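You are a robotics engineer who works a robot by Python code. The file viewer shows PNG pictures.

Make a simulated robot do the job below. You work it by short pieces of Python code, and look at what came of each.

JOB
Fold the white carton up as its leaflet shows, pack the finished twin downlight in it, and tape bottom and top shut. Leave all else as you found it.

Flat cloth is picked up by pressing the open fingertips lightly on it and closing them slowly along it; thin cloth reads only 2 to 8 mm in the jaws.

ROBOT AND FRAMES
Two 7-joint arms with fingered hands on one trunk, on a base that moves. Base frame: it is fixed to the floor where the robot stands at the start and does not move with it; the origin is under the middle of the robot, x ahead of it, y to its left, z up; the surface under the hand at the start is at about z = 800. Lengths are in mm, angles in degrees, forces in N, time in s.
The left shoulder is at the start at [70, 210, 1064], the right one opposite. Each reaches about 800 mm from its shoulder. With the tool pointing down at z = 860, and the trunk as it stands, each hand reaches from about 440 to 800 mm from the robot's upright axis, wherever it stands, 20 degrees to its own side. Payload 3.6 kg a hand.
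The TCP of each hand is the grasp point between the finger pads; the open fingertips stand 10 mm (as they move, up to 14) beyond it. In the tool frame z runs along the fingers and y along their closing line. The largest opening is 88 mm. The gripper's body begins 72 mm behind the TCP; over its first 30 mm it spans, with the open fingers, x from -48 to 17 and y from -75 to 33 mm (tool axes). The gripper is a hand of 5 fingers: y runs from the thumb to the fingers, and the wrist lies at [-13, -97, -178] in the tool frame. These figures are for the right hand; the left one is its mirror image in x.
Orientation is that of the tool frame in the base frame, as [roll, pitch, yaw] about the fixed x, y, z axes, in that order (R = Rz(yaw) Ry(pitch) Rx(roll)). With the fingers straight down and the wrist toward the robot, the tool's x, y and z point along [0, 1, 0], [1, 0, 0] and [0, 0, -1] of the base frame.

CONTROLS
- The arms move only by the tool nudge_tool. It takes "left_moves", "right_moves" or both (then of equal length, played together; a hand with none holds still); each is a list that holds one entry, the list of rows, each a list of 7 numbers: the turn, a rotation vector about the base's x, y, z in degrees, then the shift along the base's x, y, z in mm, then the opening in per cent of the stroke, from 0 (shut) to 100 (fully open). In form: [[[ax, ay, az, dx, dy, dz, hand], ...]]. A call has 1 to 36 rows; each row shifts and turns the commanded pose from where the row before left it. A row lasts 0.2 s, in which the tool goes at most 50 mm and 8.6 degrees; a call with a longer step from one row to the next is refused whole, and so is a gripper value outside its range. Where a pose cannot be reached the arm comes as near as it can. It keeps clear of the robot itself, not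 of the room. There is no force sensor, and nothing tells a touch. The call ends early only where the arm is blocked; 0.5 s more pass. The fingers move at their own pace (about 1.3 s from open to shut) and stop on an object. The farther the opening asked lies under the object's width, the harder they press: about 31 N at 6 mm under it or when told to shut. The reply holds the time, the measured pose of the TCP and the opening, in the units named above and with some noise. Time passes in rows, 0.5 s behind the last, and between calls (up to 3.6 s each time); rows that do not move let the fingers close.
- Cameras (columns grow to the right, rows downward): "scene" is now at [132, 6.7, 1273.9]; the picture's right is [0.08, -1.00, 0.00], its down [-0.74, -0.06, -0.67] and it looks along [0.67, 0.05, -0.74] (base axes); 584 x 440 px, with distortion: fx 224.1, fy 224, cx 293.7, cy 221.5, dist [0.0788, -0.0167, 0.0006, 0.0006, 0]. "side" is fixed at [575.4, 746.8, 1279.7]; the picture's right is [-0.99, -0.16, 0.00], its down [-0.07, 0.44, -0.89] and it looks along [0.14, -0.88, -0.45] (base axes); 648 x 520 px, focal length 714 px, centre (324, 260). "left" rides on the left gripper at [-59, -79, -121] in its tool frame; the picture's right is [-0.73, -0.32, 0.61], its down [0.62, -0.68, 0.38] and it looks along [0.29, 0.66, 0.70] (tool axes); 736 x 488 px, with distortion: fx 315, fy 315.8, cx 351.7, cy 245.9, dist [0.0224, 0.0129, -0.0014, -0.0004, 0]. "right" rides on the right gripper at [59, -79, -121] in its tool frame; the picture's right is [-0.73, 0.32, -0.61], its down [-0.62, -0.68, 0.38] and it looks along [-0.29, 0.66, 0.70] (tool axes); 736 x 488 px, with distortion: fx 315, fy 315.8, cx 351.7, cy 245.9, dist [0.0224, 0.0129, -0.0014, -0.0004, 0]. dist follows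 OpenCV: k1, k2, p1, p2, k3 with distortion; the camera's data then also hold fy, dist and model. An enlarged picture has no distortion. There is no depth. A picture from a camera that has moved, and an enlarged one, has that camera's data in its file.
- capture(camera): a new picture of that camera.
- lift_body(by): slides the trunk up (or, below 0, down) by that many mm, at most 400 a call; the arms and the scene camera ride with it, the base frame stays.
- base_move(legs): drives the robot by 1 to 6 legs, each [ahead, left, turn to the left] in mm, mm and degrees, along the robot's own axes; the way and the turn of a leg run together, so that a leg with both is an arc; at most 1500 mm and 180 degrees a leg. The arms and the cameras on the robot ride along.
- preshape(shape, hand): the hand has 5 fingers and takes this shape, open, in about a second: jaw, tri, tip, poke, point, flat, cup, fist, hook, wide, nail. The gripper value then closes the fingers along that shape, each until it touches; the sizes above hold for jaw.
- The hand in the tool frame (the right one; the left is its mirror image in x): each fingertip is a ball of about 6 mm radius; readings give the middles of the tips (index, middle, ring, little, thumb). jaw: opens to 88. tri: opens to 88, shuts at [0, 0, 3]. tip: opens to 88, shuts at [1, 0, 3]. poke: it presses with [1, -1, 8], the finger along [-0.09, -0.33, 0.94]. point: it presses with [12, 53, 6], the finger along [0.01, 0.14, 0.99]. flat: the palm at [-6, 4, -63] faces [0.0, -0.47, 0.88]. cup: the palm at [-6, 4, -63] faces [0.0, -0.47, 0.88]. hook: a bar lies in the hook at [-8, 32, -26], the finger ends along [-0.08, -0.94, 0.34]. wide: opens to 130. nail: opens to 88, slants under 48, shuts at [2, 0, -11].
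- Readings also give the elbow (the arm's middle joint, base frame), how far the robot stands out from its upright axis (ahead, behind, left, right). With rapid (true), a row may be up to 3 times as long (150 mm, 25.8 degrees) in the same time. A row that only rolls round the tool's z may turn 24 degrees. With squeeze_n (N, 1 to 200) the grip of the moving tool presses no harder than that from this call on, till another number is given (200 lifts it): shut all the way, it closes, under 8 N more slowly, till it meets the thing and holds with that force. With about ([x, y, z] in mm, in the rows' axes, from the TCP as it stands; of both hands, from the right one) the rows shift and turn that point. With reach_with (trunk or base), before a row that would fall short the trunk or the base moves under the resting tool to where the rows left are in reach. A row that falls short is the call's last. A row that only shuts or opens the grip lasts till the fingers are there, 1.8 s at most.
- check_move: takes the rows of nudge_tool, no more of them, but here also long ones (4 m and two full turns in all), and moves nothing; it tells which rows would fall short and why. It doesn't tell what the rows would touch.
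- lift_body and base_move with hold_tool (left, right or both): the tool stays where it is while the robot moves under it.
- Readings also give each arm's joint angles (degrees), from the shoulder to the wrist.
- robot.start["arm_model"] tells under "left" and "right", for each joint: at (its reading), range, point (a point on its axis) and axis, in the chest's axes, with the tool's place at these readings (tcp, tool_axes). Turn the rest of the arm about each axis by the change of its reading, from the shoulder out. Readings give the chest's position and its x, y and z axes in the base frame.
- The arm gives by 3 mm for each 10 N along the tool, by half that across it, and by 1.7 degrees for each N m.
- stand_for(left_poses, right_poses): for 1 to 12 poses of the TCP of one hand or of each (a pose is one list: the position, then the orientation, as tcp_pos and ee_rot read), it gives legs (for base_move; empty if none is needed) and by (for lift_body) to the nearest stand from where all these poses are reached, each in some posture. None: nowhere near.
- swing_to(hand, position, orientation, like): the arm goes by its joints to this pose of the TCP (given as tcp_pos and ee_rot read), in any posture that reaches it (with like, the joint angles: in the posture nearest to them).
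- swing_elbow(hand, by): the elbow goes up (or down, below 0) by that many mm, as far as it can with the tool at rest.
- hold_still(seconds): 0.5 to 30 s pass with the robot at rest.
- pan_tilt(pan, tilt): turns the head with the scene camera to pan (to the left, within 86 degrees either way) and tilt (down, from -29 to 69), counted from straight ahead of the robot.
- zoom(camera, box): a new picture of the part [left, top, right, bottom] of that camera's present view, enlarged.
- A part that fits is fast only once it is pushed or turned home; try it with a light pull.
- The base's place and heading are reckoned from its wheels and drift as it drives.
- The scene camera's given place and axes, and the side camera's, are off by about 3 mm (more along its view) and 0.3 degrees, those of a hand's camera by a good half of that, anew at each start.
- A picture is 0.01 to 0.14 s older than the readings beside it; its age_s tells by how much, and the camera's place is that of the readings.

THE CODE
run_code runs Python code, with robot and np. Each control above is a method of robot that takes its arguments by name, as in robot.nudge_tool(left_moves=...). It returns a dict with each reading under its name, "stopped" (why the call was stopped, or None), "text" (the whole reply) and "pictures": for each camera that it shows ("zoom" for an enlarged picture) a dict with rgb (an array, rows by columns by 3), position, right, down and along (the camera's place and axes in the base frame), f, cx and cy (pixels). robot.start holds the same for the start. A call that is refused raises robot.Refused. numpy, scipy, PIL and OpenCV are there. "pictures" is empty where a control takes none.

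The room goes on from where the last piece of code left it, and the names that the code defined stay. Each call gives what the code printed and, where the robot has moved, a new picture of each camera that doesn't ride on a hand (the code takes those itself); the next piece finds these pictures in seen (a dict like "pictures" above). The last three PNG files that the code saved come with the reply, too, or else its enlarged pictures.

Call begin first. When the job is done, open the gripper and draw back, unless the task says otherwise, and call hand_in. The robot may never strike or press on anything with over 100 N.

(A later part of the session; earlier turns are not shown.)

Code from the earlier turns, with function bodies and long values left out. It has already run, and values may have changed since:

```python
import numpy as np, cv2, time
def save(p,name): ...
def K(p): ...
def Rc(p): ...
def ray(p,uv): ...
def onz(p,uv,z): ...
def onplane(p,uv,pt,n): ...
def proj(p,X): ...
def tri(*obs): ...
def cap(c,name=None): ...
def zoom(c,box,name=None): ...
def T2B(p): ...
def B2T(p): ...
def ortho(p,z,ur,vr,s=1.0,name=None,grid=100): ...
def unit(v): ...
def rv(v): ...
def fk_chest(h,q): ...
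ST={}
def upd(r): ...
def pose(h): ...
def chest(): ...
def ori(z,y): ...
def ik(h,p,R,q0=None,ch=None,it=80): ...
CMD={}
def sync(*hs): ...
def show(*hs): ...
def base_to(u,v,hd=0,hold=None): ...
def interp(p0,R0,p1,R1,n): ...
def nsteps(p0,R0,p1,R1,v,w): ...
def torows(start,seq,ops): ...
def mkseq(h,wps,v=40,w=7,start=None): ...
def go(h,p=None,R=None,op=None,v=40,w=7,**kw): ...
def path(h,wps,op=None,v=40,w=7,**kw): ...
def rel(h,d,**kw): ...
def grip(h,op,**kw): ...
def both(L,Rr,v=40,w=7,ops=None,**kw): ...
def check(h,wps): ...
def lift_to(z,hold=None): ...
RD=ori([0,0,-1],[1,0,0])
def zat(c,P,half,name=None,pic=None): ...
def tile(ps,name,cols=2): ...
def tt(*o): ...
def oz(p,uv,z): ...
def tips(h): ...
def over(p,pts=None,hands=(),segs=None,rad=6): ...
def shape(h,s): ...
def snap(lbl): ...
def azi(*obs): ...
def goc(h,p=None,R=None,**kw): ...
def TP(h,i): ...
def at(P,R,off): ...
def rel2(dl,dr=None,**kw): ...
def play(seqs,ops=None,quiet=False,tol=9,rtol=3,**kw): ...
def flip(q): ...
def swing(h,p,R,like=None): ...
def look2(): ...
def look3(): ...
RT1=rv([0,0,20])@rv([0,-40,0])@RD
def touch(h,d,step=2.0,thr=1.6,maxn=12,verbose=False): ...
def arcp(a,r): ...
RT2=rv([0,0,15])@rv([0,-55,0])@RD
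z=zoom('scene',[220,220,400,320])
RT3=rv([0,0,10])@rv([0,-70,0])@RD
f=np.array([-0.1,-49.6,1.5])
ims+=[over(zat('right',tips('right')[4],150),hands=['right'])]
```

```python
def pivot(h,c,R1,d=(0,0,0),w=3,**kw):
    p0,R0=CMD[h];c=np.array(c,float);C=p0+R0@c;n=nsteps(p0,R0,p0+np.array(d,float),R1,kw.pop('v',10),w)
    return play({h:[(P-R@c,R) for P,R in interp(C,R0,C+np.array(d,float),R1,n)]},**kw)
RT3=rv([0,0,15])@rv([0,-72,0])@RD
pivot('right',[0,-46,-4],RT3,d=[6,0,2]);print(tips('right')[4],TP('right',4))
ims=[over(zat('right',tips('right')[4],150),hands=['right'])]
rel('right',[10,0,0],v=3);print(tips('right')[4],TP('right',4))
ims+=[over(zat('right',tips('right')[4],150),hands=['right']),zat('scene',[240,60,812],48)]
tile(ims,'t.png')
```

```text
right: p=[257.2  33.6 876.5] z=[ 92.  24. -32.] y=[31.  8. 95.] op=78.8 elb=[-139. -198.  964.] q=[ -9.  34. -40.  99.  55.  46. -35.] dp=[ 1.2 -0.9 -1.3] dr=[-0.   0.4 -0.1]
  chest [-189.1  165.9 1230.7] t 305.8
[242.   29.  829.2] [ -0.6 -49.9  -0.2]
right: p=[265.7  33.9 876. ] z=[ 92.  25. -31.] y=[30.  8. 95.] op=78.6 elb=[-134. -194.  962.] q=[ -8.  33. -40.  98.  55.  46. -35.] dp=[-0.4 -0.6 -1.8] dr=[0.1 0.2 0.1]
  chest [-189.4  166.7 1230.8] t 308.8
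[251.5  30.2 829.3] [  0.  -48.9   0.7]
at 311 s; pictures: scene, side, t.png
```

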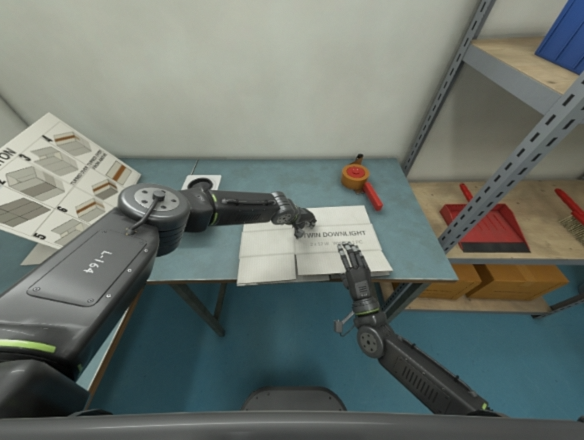

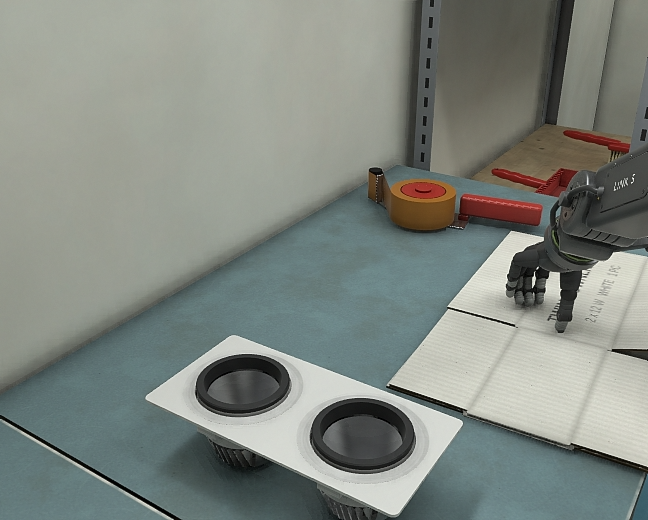

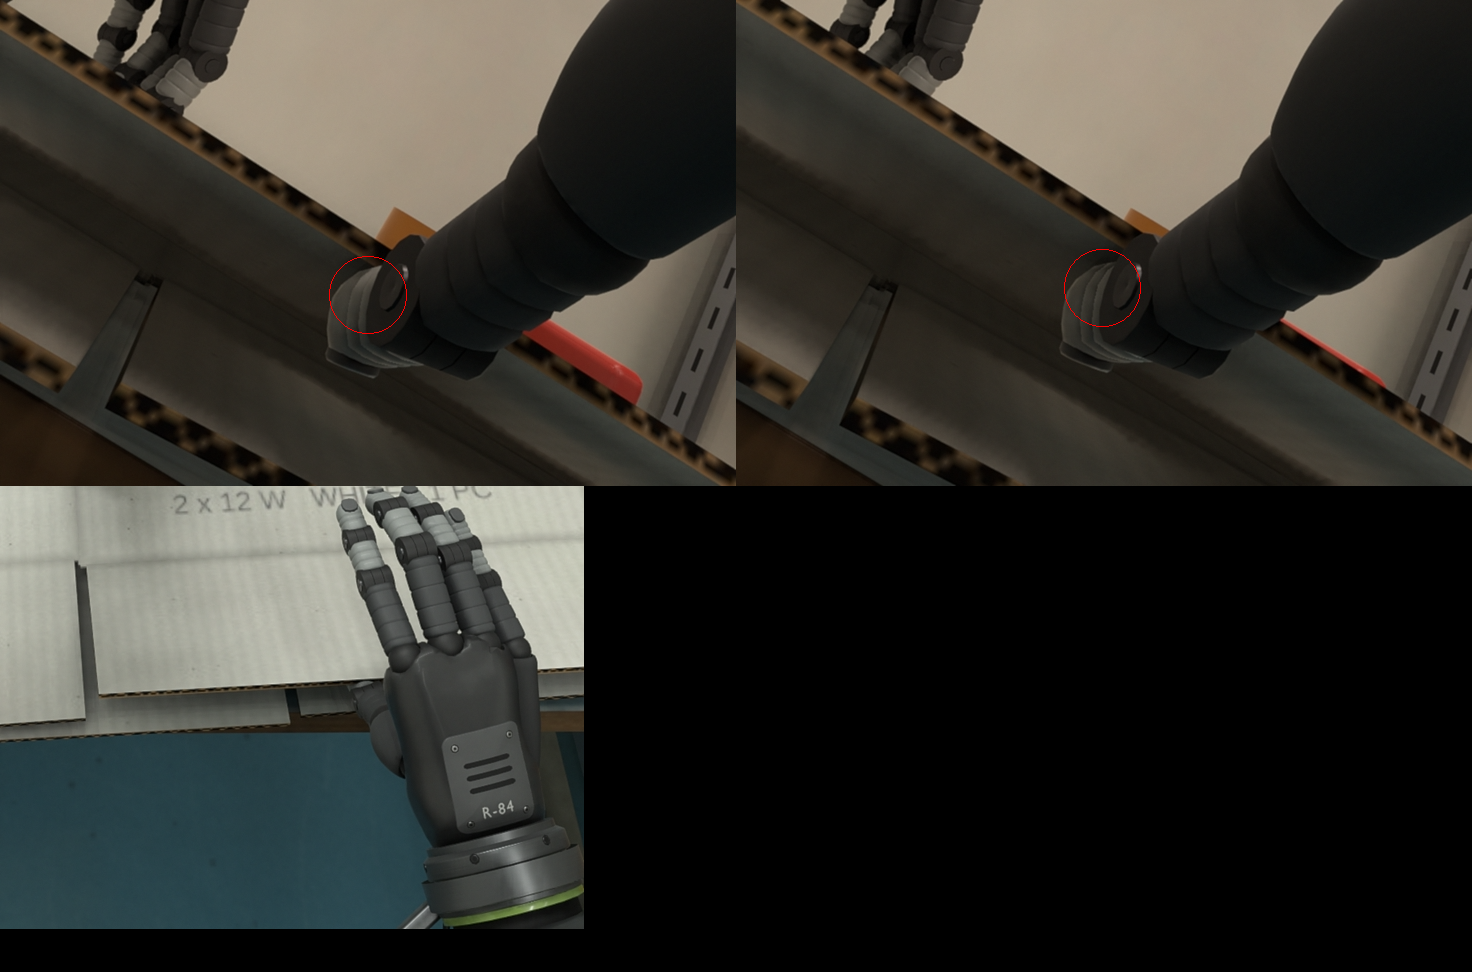

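```python
p0,R0=CMD['right'];n=14
ops=np.linspace(100,0,n+1)[1:]
seq=[(p0-R0[:,1]*42*(100-o)/100,R0) for o in ops]+[(p0-R0[:,1]*42,R0)]*3
play({'right':seq},{'right':list(ops)+[0]*3},squeeze_n=12)
print(ST['right_fingertips'])
ims=[over(zat('right',tips('right')[4],150),hands=['right']),zat('scene',[260,60,812],60)]
tile(ims,'t.png')
```

```text
right: p=[255.3  30.6 836.3] z=[ 92.  25. -31.] y=[30.  8. 95.] op=26.4 elb=[-129. -182.  956.] q=[ -6.  31. -43.  89.  50.  52. -29.] dp=[ 1.8 -0.5 -1.6] dr=[ 0.2 -0.  -0.1]
  chest [-189.4  167.  1230.9] t 317.3
[[4.8, 15.2, 1.7], [-8.8, 21.6, 2.9], [-23.5, 20.8, -0.4], [-36.5, 22.1, -10.1], [1.1, -8.5, -0.3]]
at 318 s; pictures: scene, side, t.png
```

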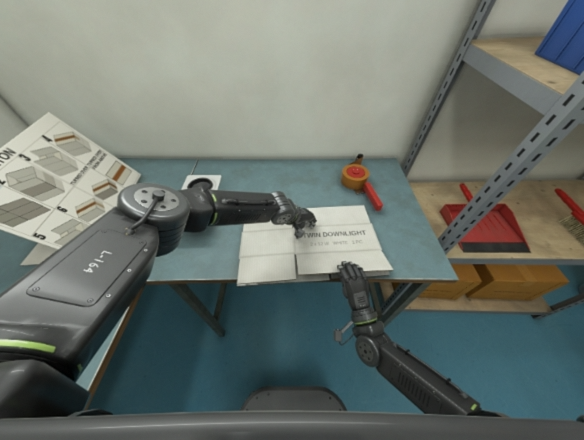

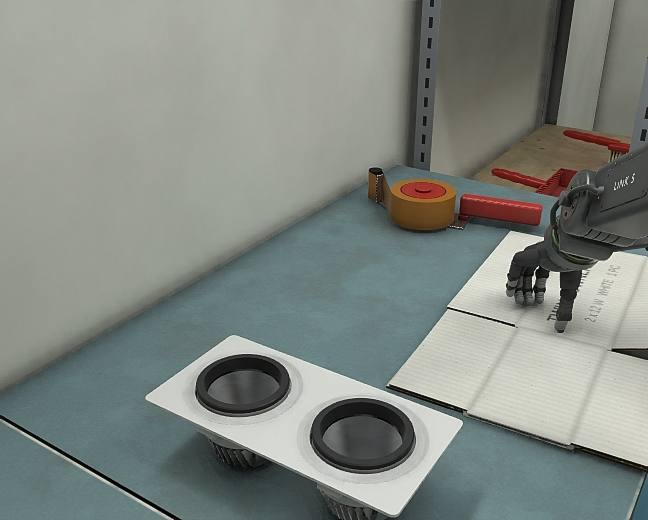

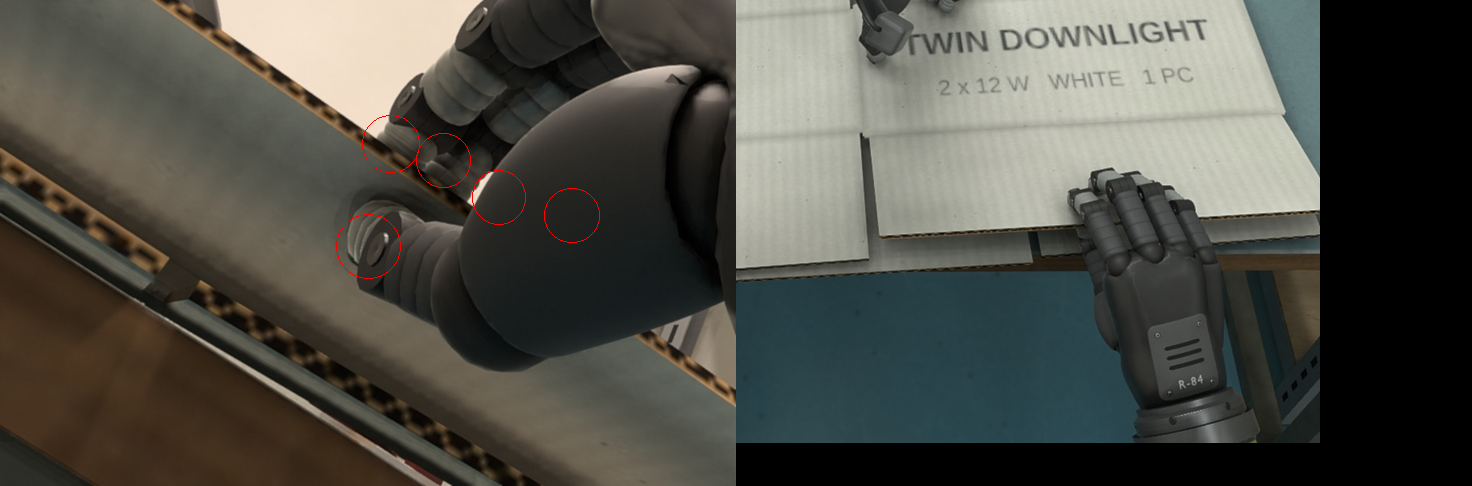

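```python
grip('right',30,quiet=True);print(ST['right_opening'],ST['right_fingertips'])
rel('right',CMD['right'][1][:,2]*7+[0,0,2],v=3,quiet=True)
grip('right',0,squeeze_n=15);print(ST['right_fingertips'])
upd(robot.hold_still(seconds=1));print(ST['right_opening'],ST['right_fingertips'])
ims=[over(zat('right',tips('right')[4],150),hands=['right']),zat('scene',[260,60,812],60)]
tile(ims,'t.png')
ortho(ims[1],811,(200,440),(-150,250),3,'o.png',20);
```

```text
28.7 [[5.2, 18.1, 1.5], [-8.5, 19.4, 2.9], [-23.5, 20.8, -0.4], [-36.3, 21.3, -10.3], [-0.4, -22.8, 2.5]]
right: p=[261.   30.8 836.2] z=[ 92.  25. -31.] y=[30.  8. 95.] op=0.0 elb=[-126. -181.  956.] q=[ -6.  31. -43.  88.  50.  52. -29.] dp=[ 1.1 -2.1 -1.5] dr=[ 0.2  0.1 -0. ]
  chest [-189.5  167.2 1230. ] t 323.0
[[5.6, -1.3, 2.0], [-9.0, -0.5, 1.7], [-23.0, -1.3, 0.7], [-36.1, 1.1, -10.9], [-0.4, -11.7, 1.4]]
0.0 [[5.6, -1.3, 2.0], [-9.0, -0.5, 1.7], [-22.9, -1.2, 0.0], [-36.1, 1.1, -10.9], [-0.4, -11.7, 1.4]]
at 324 s; pictures: scene, side, t.png, o.png
```

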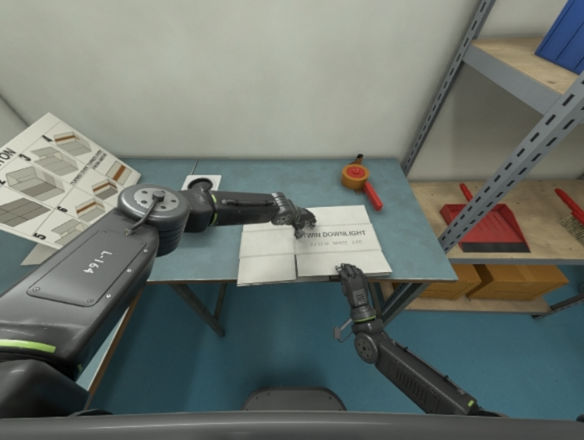

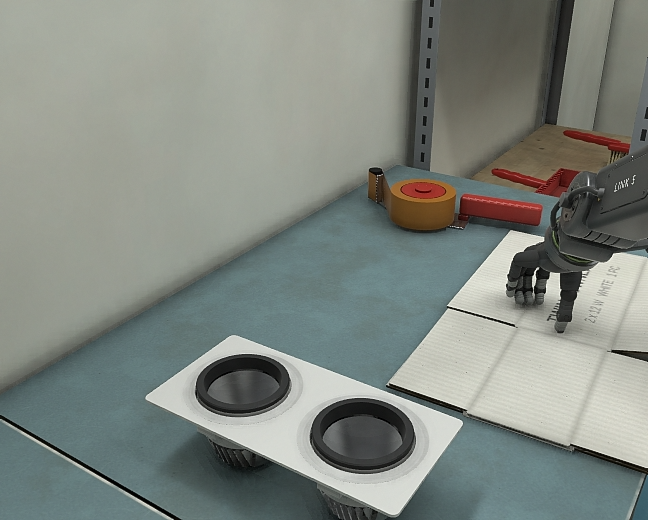

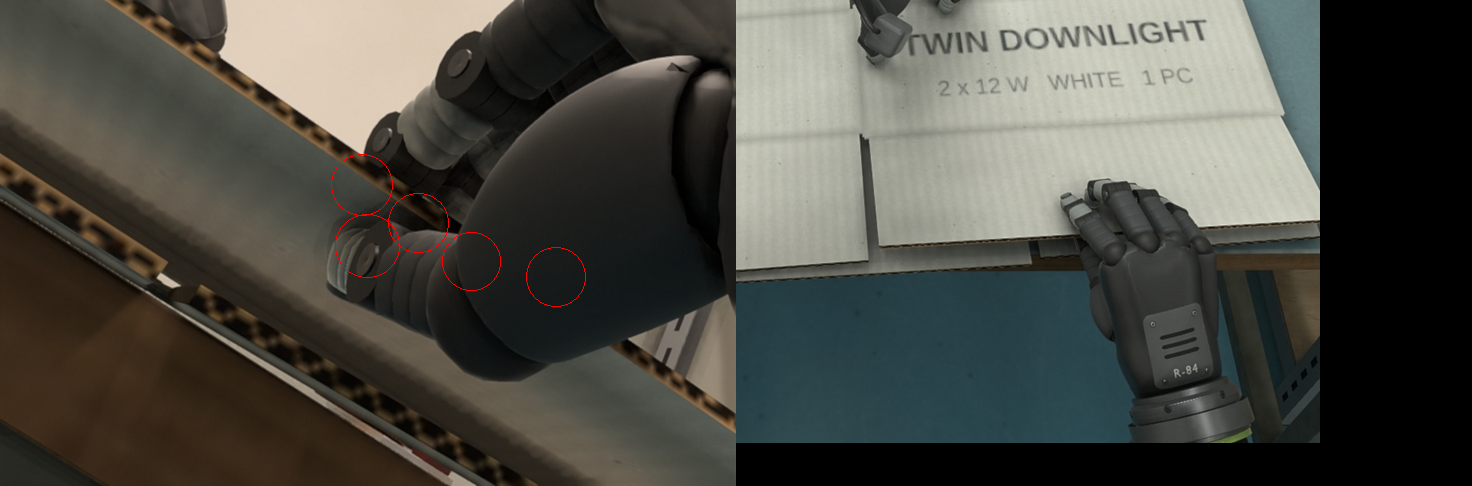

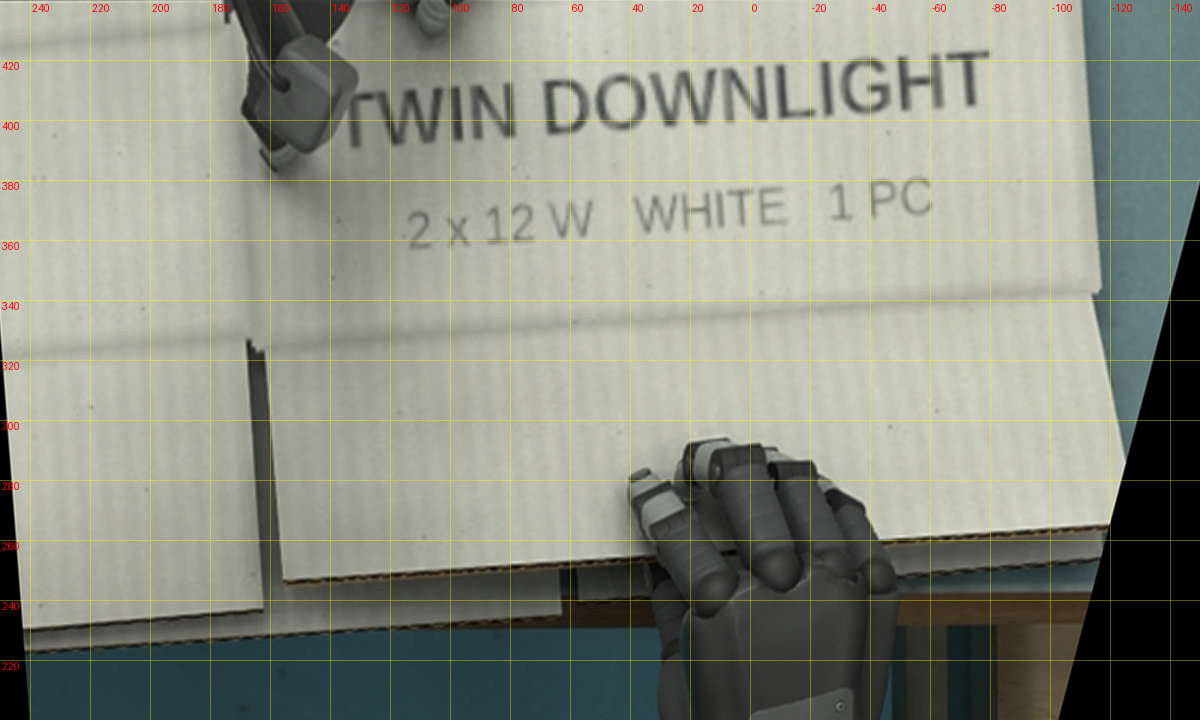

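```python
def hinge_seq(h,H,axis,ang,c=(0,0,0),frac=1.0,step=6,start=None):
    p0,R0=start or CMD[h];c=np.array(c,float);C=p0+R0@c;H=np.array(H,float);axis=unit(axis);n=int(np.ceil(abs(ang)/step));out=[]
    for k in range(1,n+1):
        a=ang*k/n;R=rv(axis*a*frac)@R0;out.append((H+rv(axis*a)@(C-H)-R@c,R))
    return out
ax=[-0.064,1,0]
s=hinge_seq('right',[333,30,811],ax,88,c=[0,-6,2],frac=0.75)
check('right',s)
play({'right':s});print(ST['right_fingertips'])
A=cap('side');A2=zat('scene',[330,60,850],100)
grip('right',100)
B=cap('side');B2=zat('scene',[330,60,850],100)
tile([A,A2,B,B2],'t.png')
```

```text
right every row is in reach
right fingertips at the last pose, as now bent (base frame): [[342.0, -105.0, 885.0], [338.0, -120.0, 883.0], [333.0, -133.0, 881.0], [331.0, -148.0, 889.0], [330.0, -108.0, 883.0]]
right: p=[355.8  37.2 885.5] z=[  8.  19. -98.] y=[99. 12. 11.] op=0.0 elb=[ -18. -106.  947.] q=[ 15.  13. -15. 105.  17. -71.  15.] dp=[-0.3 -1.8 -1.5] dr=[-0.1  0.1 -0.2]
  chest [-188.7  167.6 1229.8] t 328.3
[[3.6, -3.3, 1.5], [-9.9, -0.8, 1.2], [-22.7, -1.2, 0.2], [-36.1, 1.1, -10.9], [-1.5, -12.7, 1.9]]
right: p=[357.4  36.4 887.5] z=[  8.  20. -98.] y=[99. 12. 11.] op=81.4 elb=[ -10. -104.  949.] q=[ 15.  13. -15. 105.  17. -71.  16.] dp=[ 1.3 -2.6  0.5] dr=[ 0.2  0.1 -0.3]
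  chest [-189.1  168.  1229.9] t 330.6
at 333 s; pictures: scene, side, t.png
```

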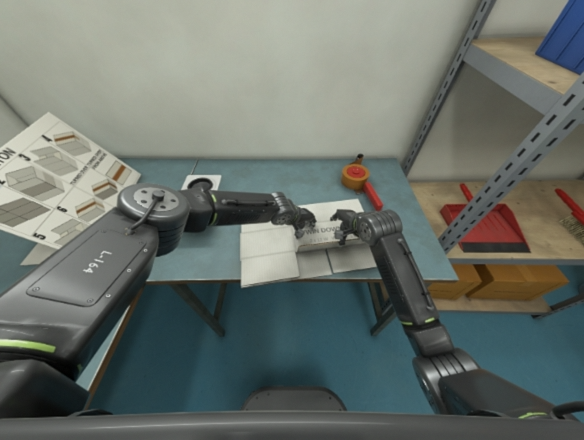

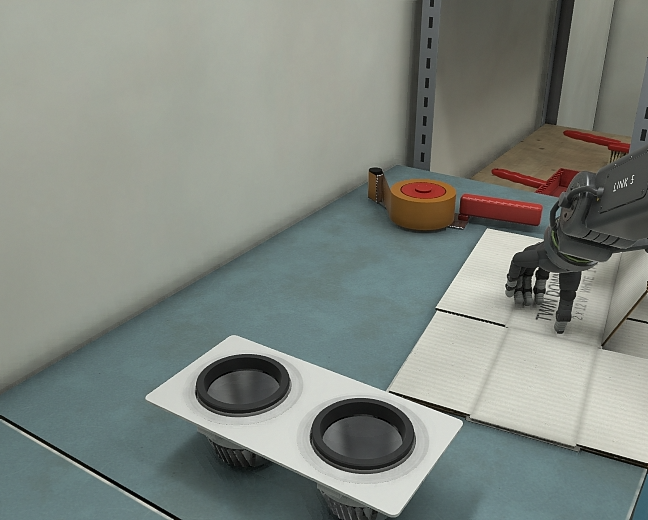

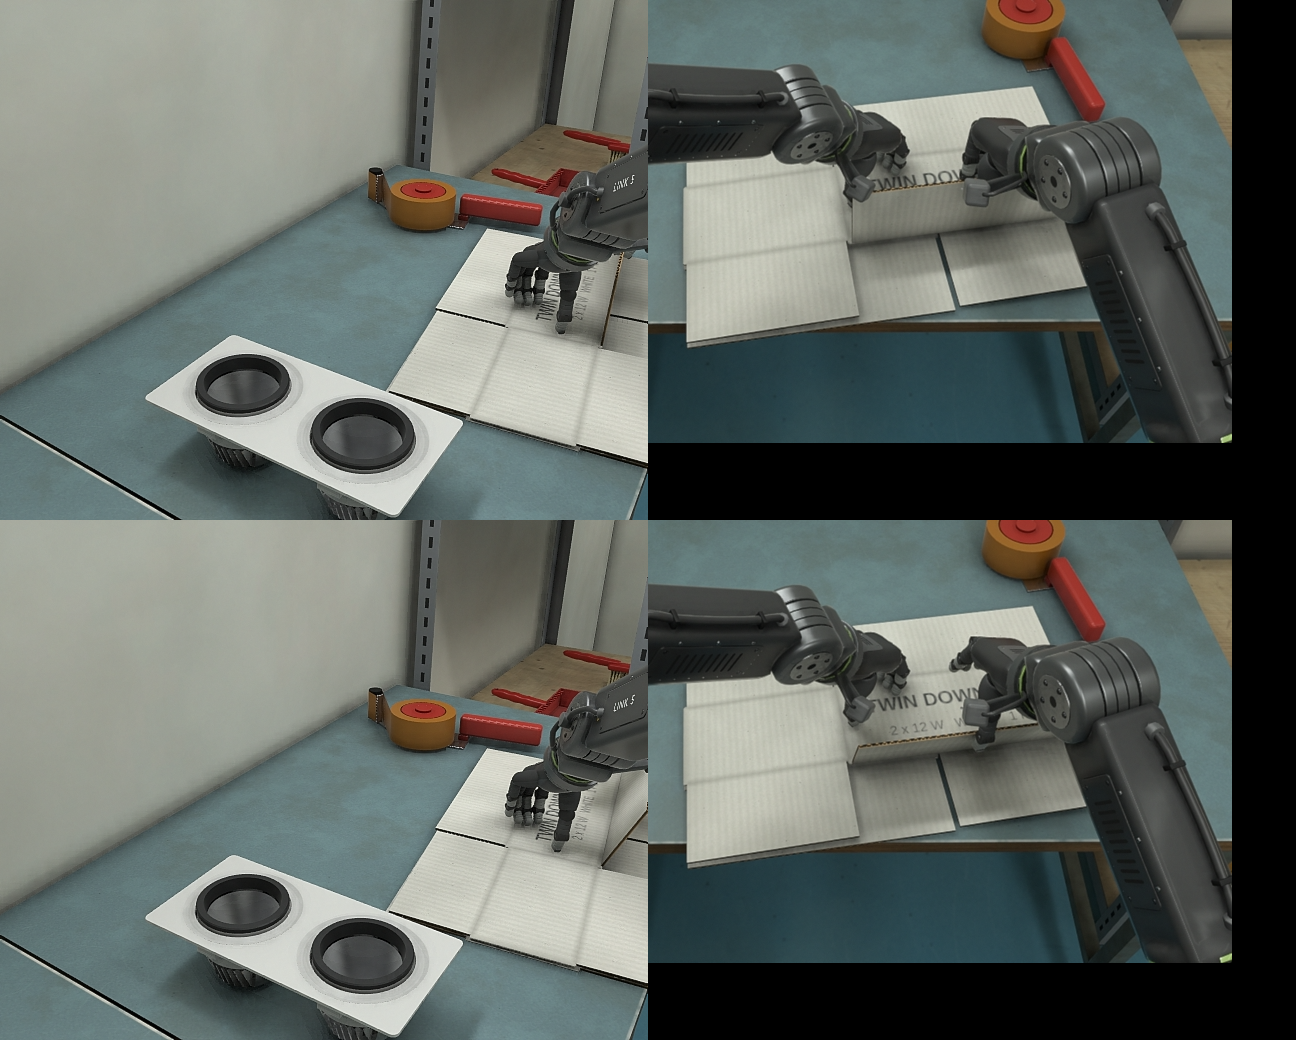

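```python
T0=tips('right')[4];print(T0)
RT4=rv([0,0,15])@rv([0,-40,0])@RD
go('right',at([272,35,850],RT4,f),RT4,v=8,w=4)
a=zat('scene',[300,60,830],70);b=zat('side',[320,160,830],80);c=cap('right')
tile([over(a,hands=['right']),b,c],'t.png')
```

```text
[303.5  31.5 881.6]
right: p=[306.8  45.1 883.9] z=[ 62.  17. -76.] y=[74. 20. 65.] op=85.0 elb=[-147. -108.  931.] q=[-11.  14. -14. 115.  -0. -24.  11.] dp=[-1.   0.4  0.9] dr=[ 0.1 -0.2 -0.1]
  chest [-189.3  168.  1229.8] t 337.2
at 337 s; pictures: scene, side, t.png
```

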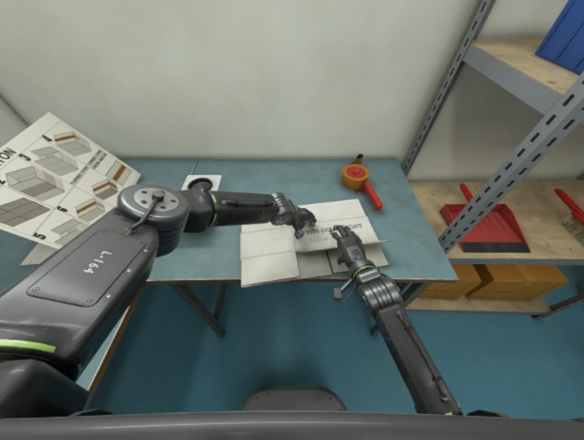

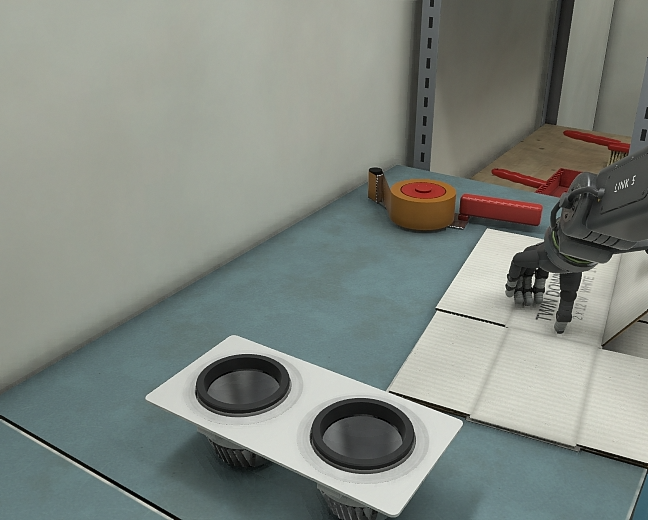

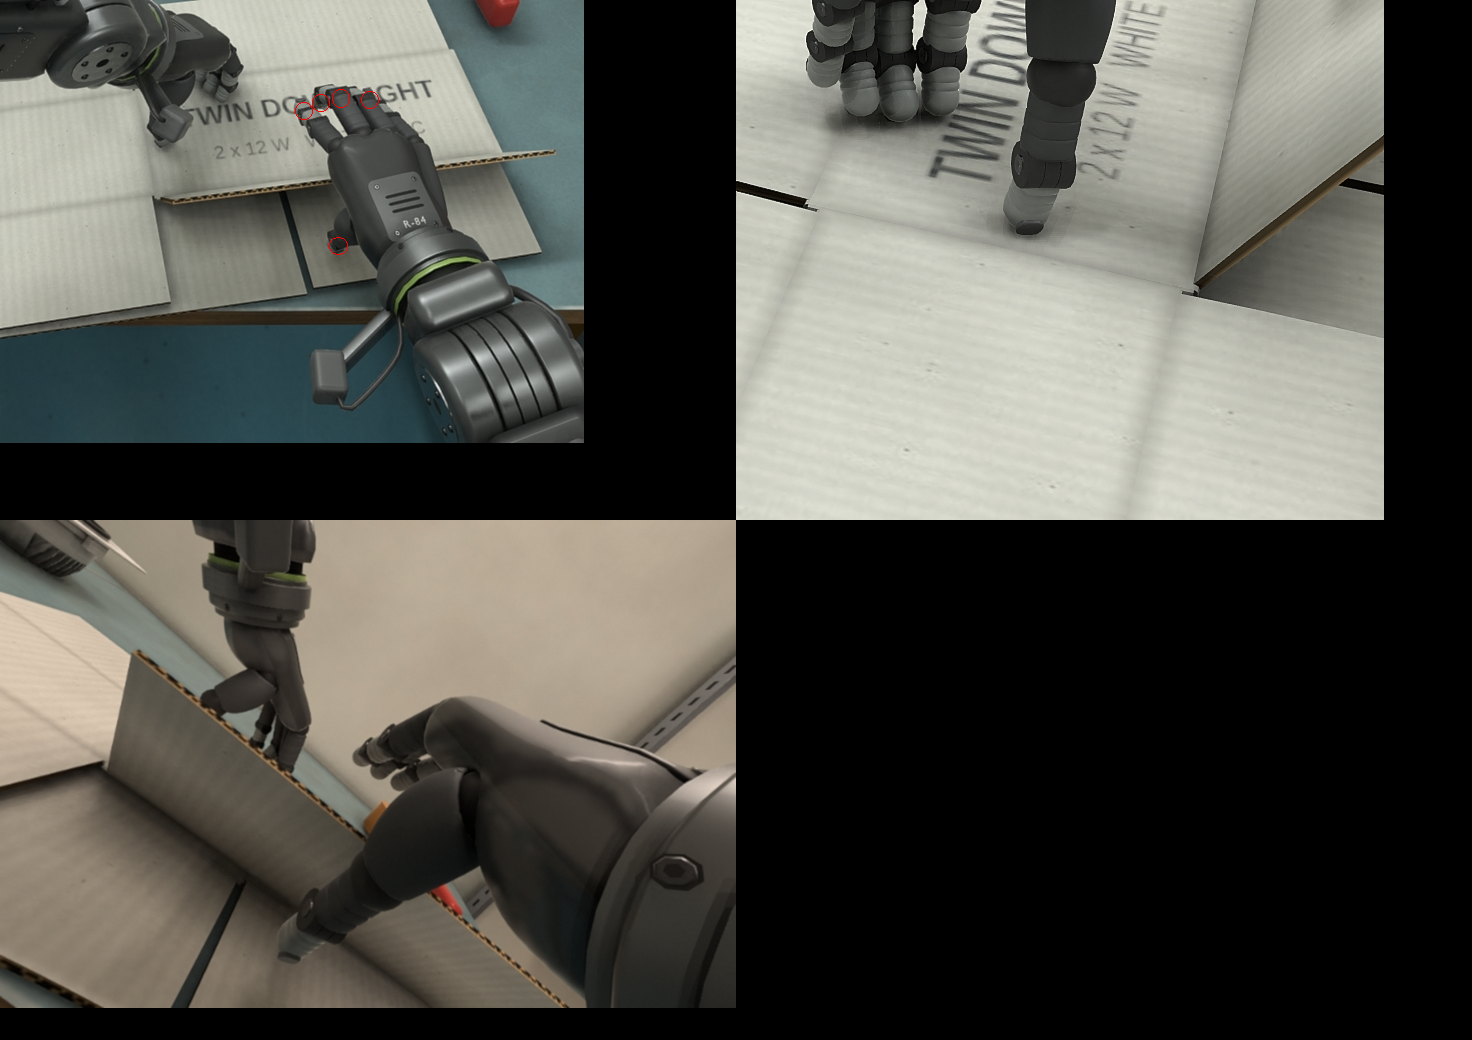

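```python
rel('left',[0,0,25],v=8,quiet=True)
RPn=rv([0,0,0])@rv([0,-25,0])@RD
path('left',[[390,260,960],([270,300,940],RPn)],op=0,quiet=True,squeeze_n=30)
path('right',[CMD['right'][0]+[-25,0,0],[290,-150,980]],quiet=True)
z=zoom('scene',[200,170,430,320])
ortho(z,803,(200,580),(-180,420),2,'o.png',20)
a=zat('side',[330,160,830],90,'t.png')
show()
```

```text
left: p=[271.6 297.1 940.7] z=[ 42.   0. -91.] y=[91. -1. 42.] op=0.0 elb=[-61. 531. 969.] q=[  8.  34. -40. 133. -16. -74.  53.] dp=[ 1.6 -2.9  0.7] dr=[ 0.2 -0.1 -0.4]
right: p=[ 289.9 -149.7  979.7] z=[ 62.  17. -76.] y=[74. 20. 64.] op=85.0 elb=[-170. -294. 1059.] q=[-26.  54.  11. 123.  31. -16.  22.] dp=[-0.1  0.3 -0.3] dr=[ 0.2 -0.  -0. ]
  chest [-188.8  167.9 1230.8] t 345.6
at 346 s; pictures: scene, side, o.png, t.png
```

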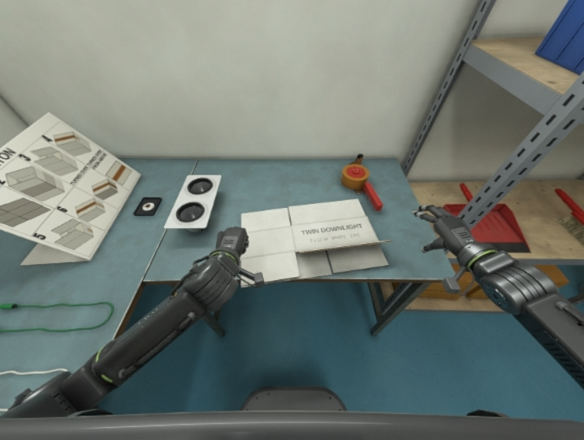

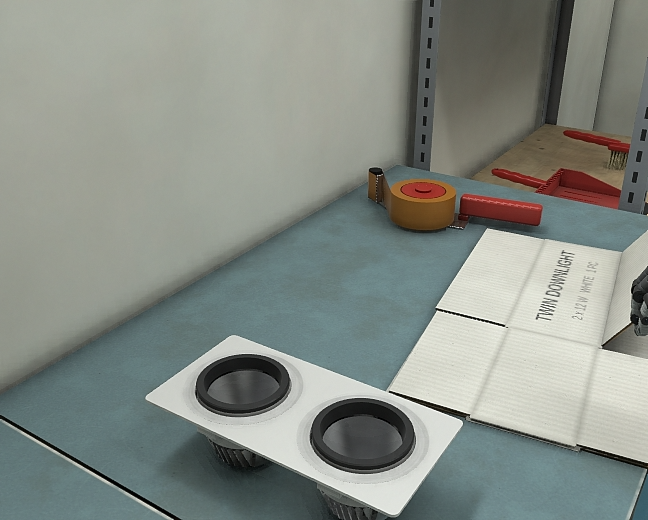

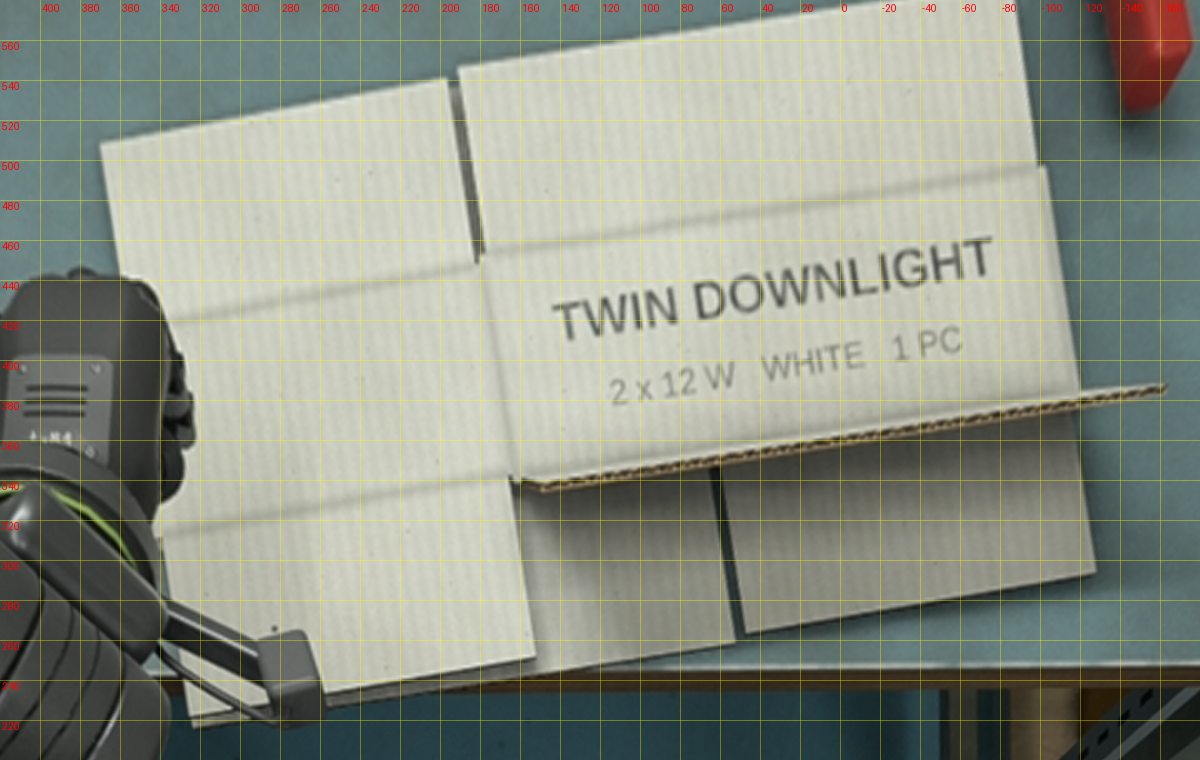

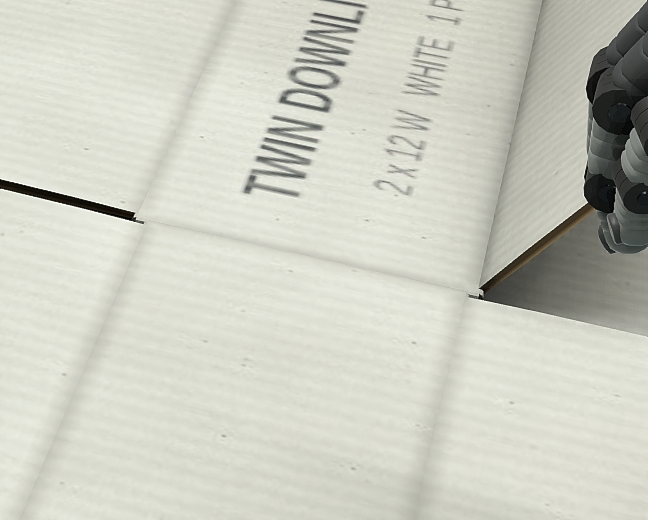

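```python
CO=np.array([217,324,0.]);cy=9.0
def cf(a,b,z): return CO+rv([0,0,cy])@np.array([a,-b,0.])+[0,0,z]
def tilt(t,yaw=0): return rv([0,0,yaw])@rv([0,-t,0])@RD
R1=tilt(35,cy);pp=cf(92-73*np.cos(np.radians(55)),390,811+73*np.sin(np.radians(55)))
goc('right',pp-R1[:,2]*60,R1,op=60,quiet=True)
go('right',pp,v=12)
a=over(zat('right',tips('right')[0],200),hands=['right'])
grip('right',0,squeeze_n=15);print(ST['right_fingertips'])
R2=tilt(20,cy)
goc('left',cf(5,228,870),R2,quiet=True)
b=zat('scene',[300,60,830],90)
tile([a,b],'t.png')
```

```text
right: p=[328.1 -54.5 869.7] z=[ 57.   9. -82.] y=[81. 13. 58.] op=52.5 elb=[-134. -167.  948.] q=[ -9.  25.  -8. 112.   7. -26.  17.] dp=[ 0.6 -1.1 -1.1] dr=[ 0.1 -0.1 -0. ]
  chest [-188.5  167.1 1230.1] t 349.6
right: p=[328.2 -54.7 869.3] z=[ 57.   9. -82.] y=[81. 13. 57.] op=1.7 elb=[-134. -167.  948.] q=[ -9.  25.  -8. 112.   7. -26.  17.] dp=[ 0.6 -1.3 -1.5] dr=[0.1 0.  0. ]
  chest [-188.3  167.1 1230.1] t 352.2
[[4.1, 4.4, 3.0], [-9.9, 4.1, 3.2], [-23.2, 4.3, 1.1], [-35.6, 33.0, -10.0], [0.1, -7.1, 2.2]]
at 355 s; pictures: scene, side, t.png
```

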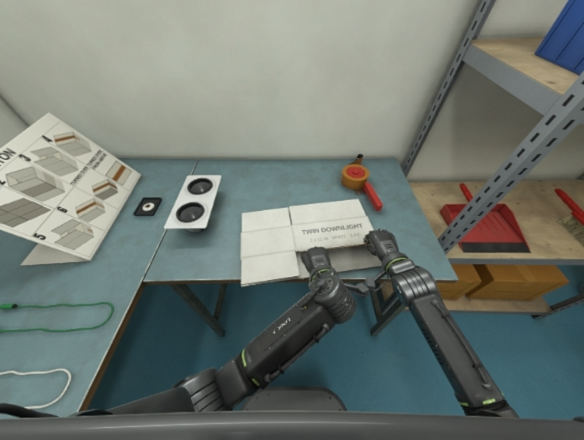

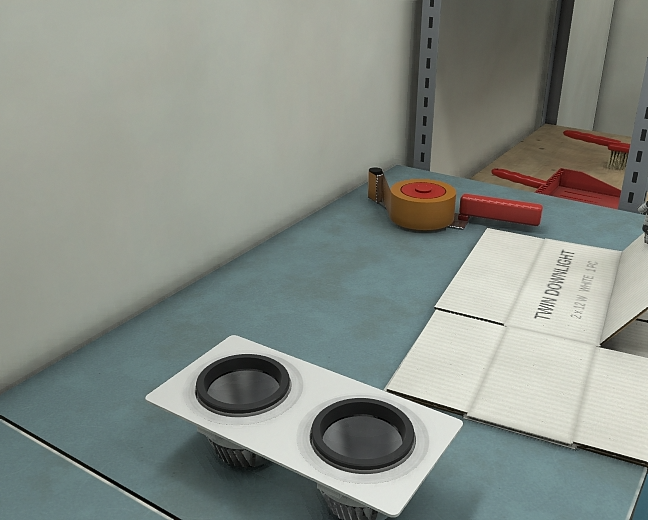

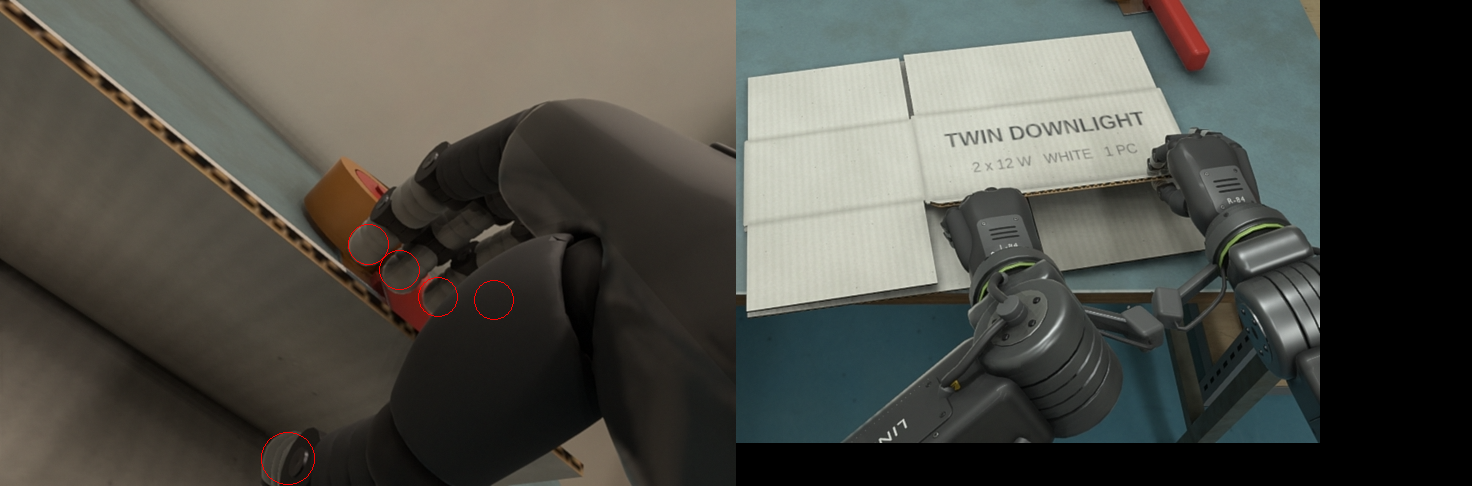

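```python
path('left',[cf(8,228,840),cf(20,228,818)],v=10,quiet=True);sync('left')
touch('left',[0,0,-1]);rel('left',[0,0,-2.5],quiet=True);show('left');print(tips('left'))
PP0=CMD['right'][0].copy();bdir=rv([0,0,cy])@np.array([0,-1,0.]);adir=rv([0,0,cy])@np.array([1,0,0.])
def topP(th,phi):
    return PP0-bdir*176*(np.cos(np.radians(2))-np.cos(np.radians(th)))+[0,0,176*(np.sin(np.radians(th))-np.sin(np.radians(2)))]+adir*73*(np.cos(np.radians(55))-np.cos(np.radians(phi)))+[0,0,73*(np.sin(np.radians(phi))-np.sin(np.radians(55)))]
path('right',[(topP(th,phi),tilt(90-phi,cy)) for th,phi in [(4,60),(8,65),(13,70),(19,70),(25,70)]],v=8)
a=zat('scene',[330,120,850],110);b=zat('side',[380,200,850],130)
tile([a,b],'t.png')
```

```text
touch left [270.5 103.5 811.5] -2.0
left: p=[271.3 102.8 811. ] z=[ 34.   6. -94.] y=[93. 15. 35.] op=0.0 elb=[-28. 347. 944.] q=[ 15.  -1. -61.  88. -41. -78.  74.] dp=[-0.1  2.5  4. ] dr=[ 0.3 -0.4  0.2]
  chest [-189.3  167.1 1231.6] t 360.0
[[271.2  97.6 808.5]
 [272.7 112.7 810.3]
 [269.7 126.4 811.4]
 [265.5 138.1 821. ]
 [274.3 104.9 813.2]]
right: p=[342.5 -33.8 947.6] z=[ 33.   6. -94.] y=[93. 15. 34.] op=0.8 elb=[ -49. -184.  968.] q=[  9.  29. -13. 120.  17. -64.  19.] dp=[ 0.9  0.8 -0.2] dr=[0.1 0.2 0.3]
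  chest [-189.1  167.2 1231.5] t 363.4
at 363 s; pictures: scene, side, t.png
```

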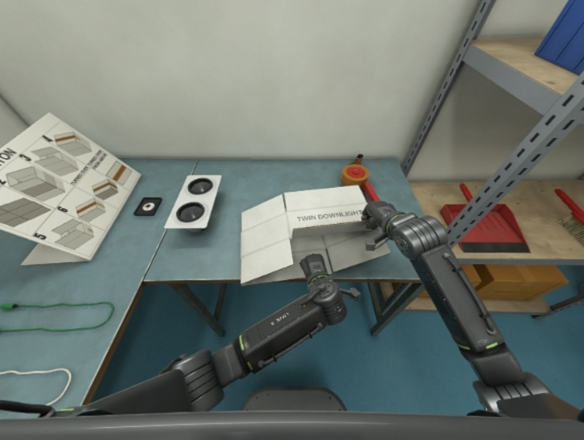

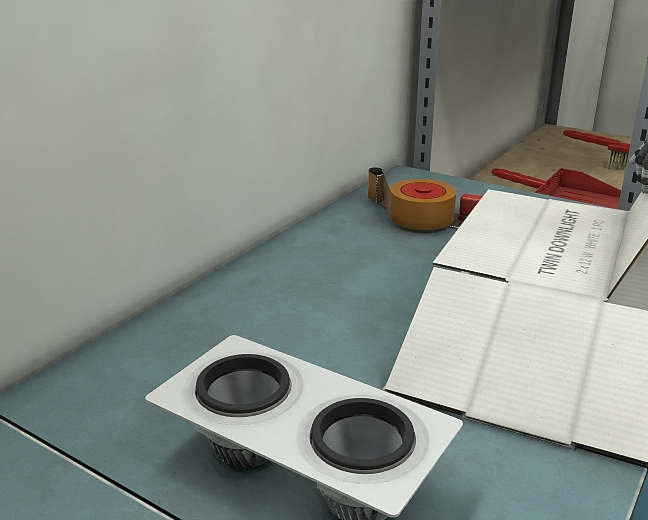

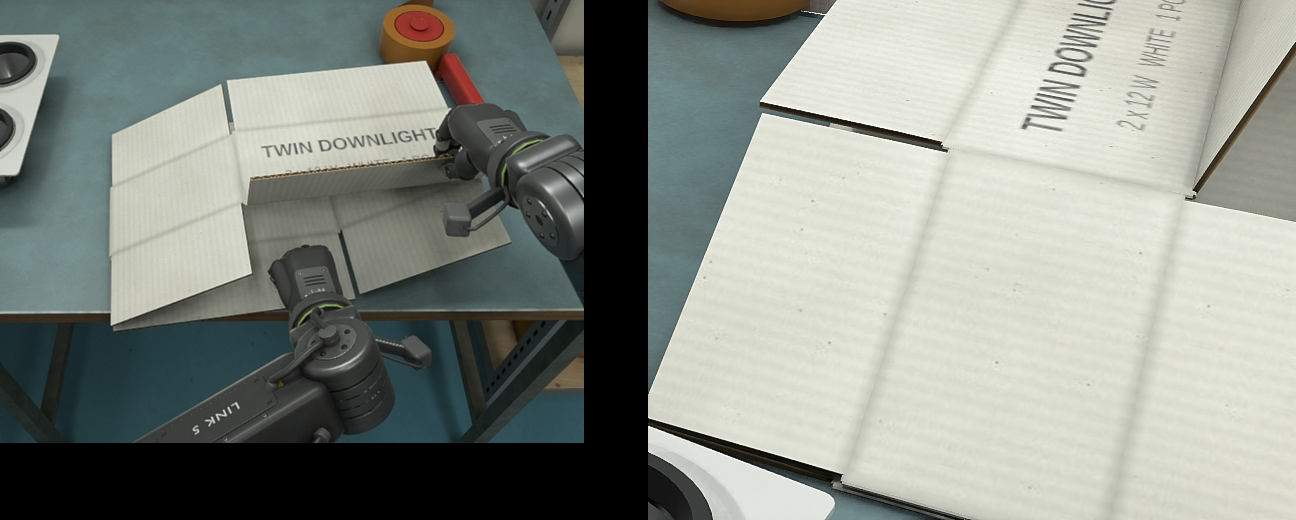

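```python
wps=[(topP(th,70),tilt(20,cy)) for th in range(31,104,6)]
check('right',wps)
path('right',wps,v=20)
a=zat('scene',[330,180,900],120);b=zat('side',[380,250,900],200)
tile([a,b],'t.png');show('left')
```

```text
right every row is in reach
right fingertips at the last pose, as now bent (base frame): [[356.0, 23.0, 1044.0], [353.0, 10.0, 1043.0], [348.0, -4.0, 1046.0], [369.0, -23.0, 1066.0], [345.0, 21.0, 1041.0]]
right: p=[ 313.3  161.8 1046.7] z=[ 33.   5. -94.] y=[93. 15. 34.] op=0.0 elb=[ 165. -160. 1244.] q=[  94.   28. -105.  124.   28.  -81.   99.] dp=[ 2.8 -0.3  1.8] dr=[-0.   0.2  0.2]
  chest [-187.9  166.2 1232.7] t 366.5
left: p=[271.3 102.3 811.7] z=[ 34.   5. -94.] y=[93. 15. 34.] op=0.0 elb=[-27. 347. 941.] q=[ 15.  -1. -61.  88. -42. -77.  74.] dp=[-0.1  1.9  4.7] dr=[-0.1 -0.3  0.1]
  chest [-187.9  166.2 1232.7] t 366.5
at 367 s; pictures: scene, side, t.png
```

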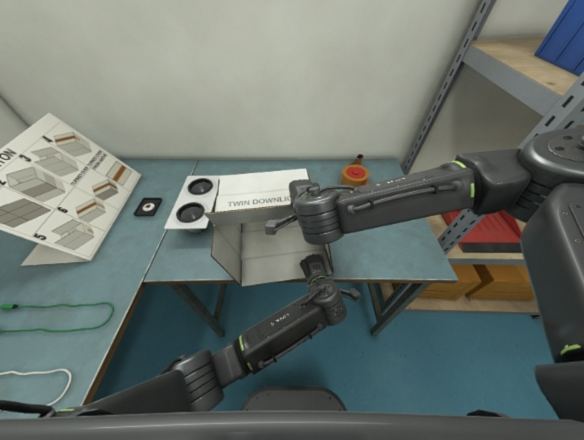

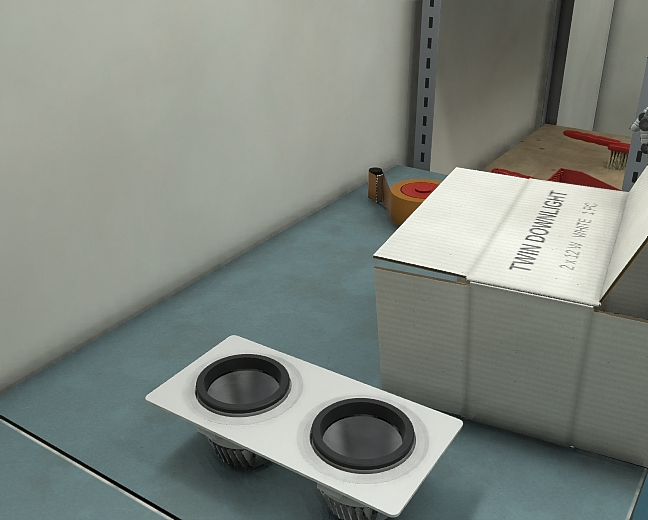

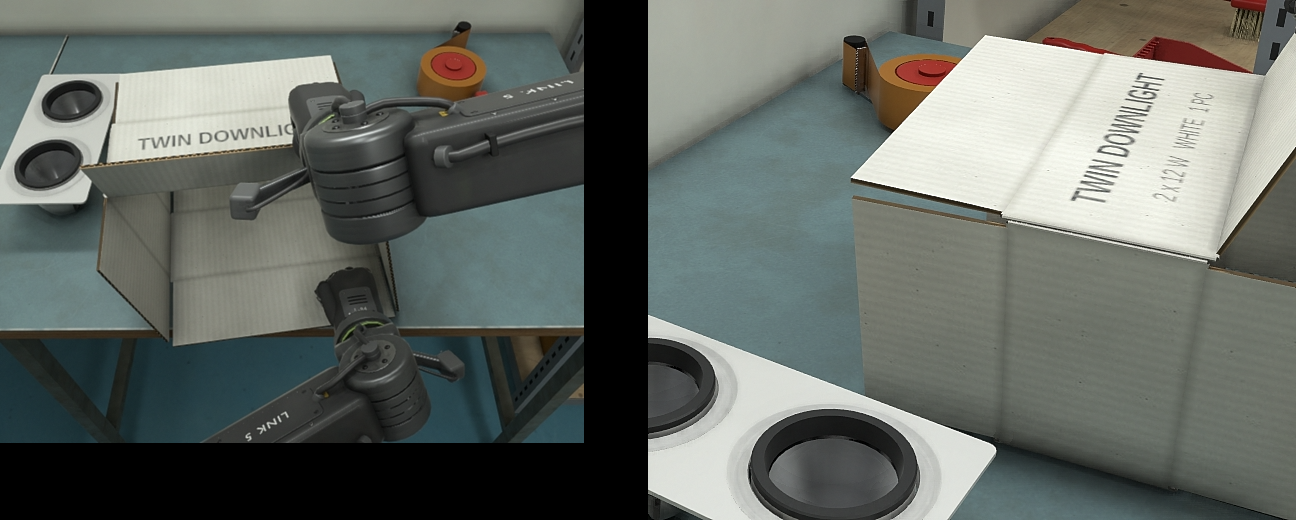

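```python
path('right',[(topP(th,66),tilt(22,cy)) for th in (97,91,85,80)],v=20)
grip('right',70)
a=zat('scene',[330,180,900],120);b=zat('side',[380,250,900],200)
tile([a,b],'t.png');show('left')
```

```text
right: p=[ 318.8   92.6 1045.9] z=[ 37.   6. -93.] y=[92. 14. 37.] op=0.0 elb=[ 132. -219. 1274.] q=[ 103.   40. -116.  130.   23.  -72.  102.] dp=[2.  0.6 1. ] dr=[0.2 0.1 0. ]
  chest [-188.   166.1 1231.8] t 367.8
right: p=[ 318.8   92.1 1046.2] z=[ 37.   6. -93.] y=[92. 14. 37.] op=60.4 elb=[ 129. -219. 1276.] q=[ 103.   40. -116.  130.   23.  -72.  102.] dp=[ 2.  -0.   1.3] dr=[0.2 0.1 0. ]
  chest [-188.6  166.2 1231.8] t 369.5
left: p=[271.1 102.  811.5] z=[ 34.   5. -94.] y=[93. 15. 34.] op=0.0 elb=[-26. 346. 938.] q=[ 15.  -1. -61.  88. -42. -78.  74.] dp=[-0.3  1.6  4.5] dr=[-0.1 -0.3  0.1]
  chest [-188.6  166.2 1231.8] t 369.5
at 370 s; pictures: scene, side, t.png
```

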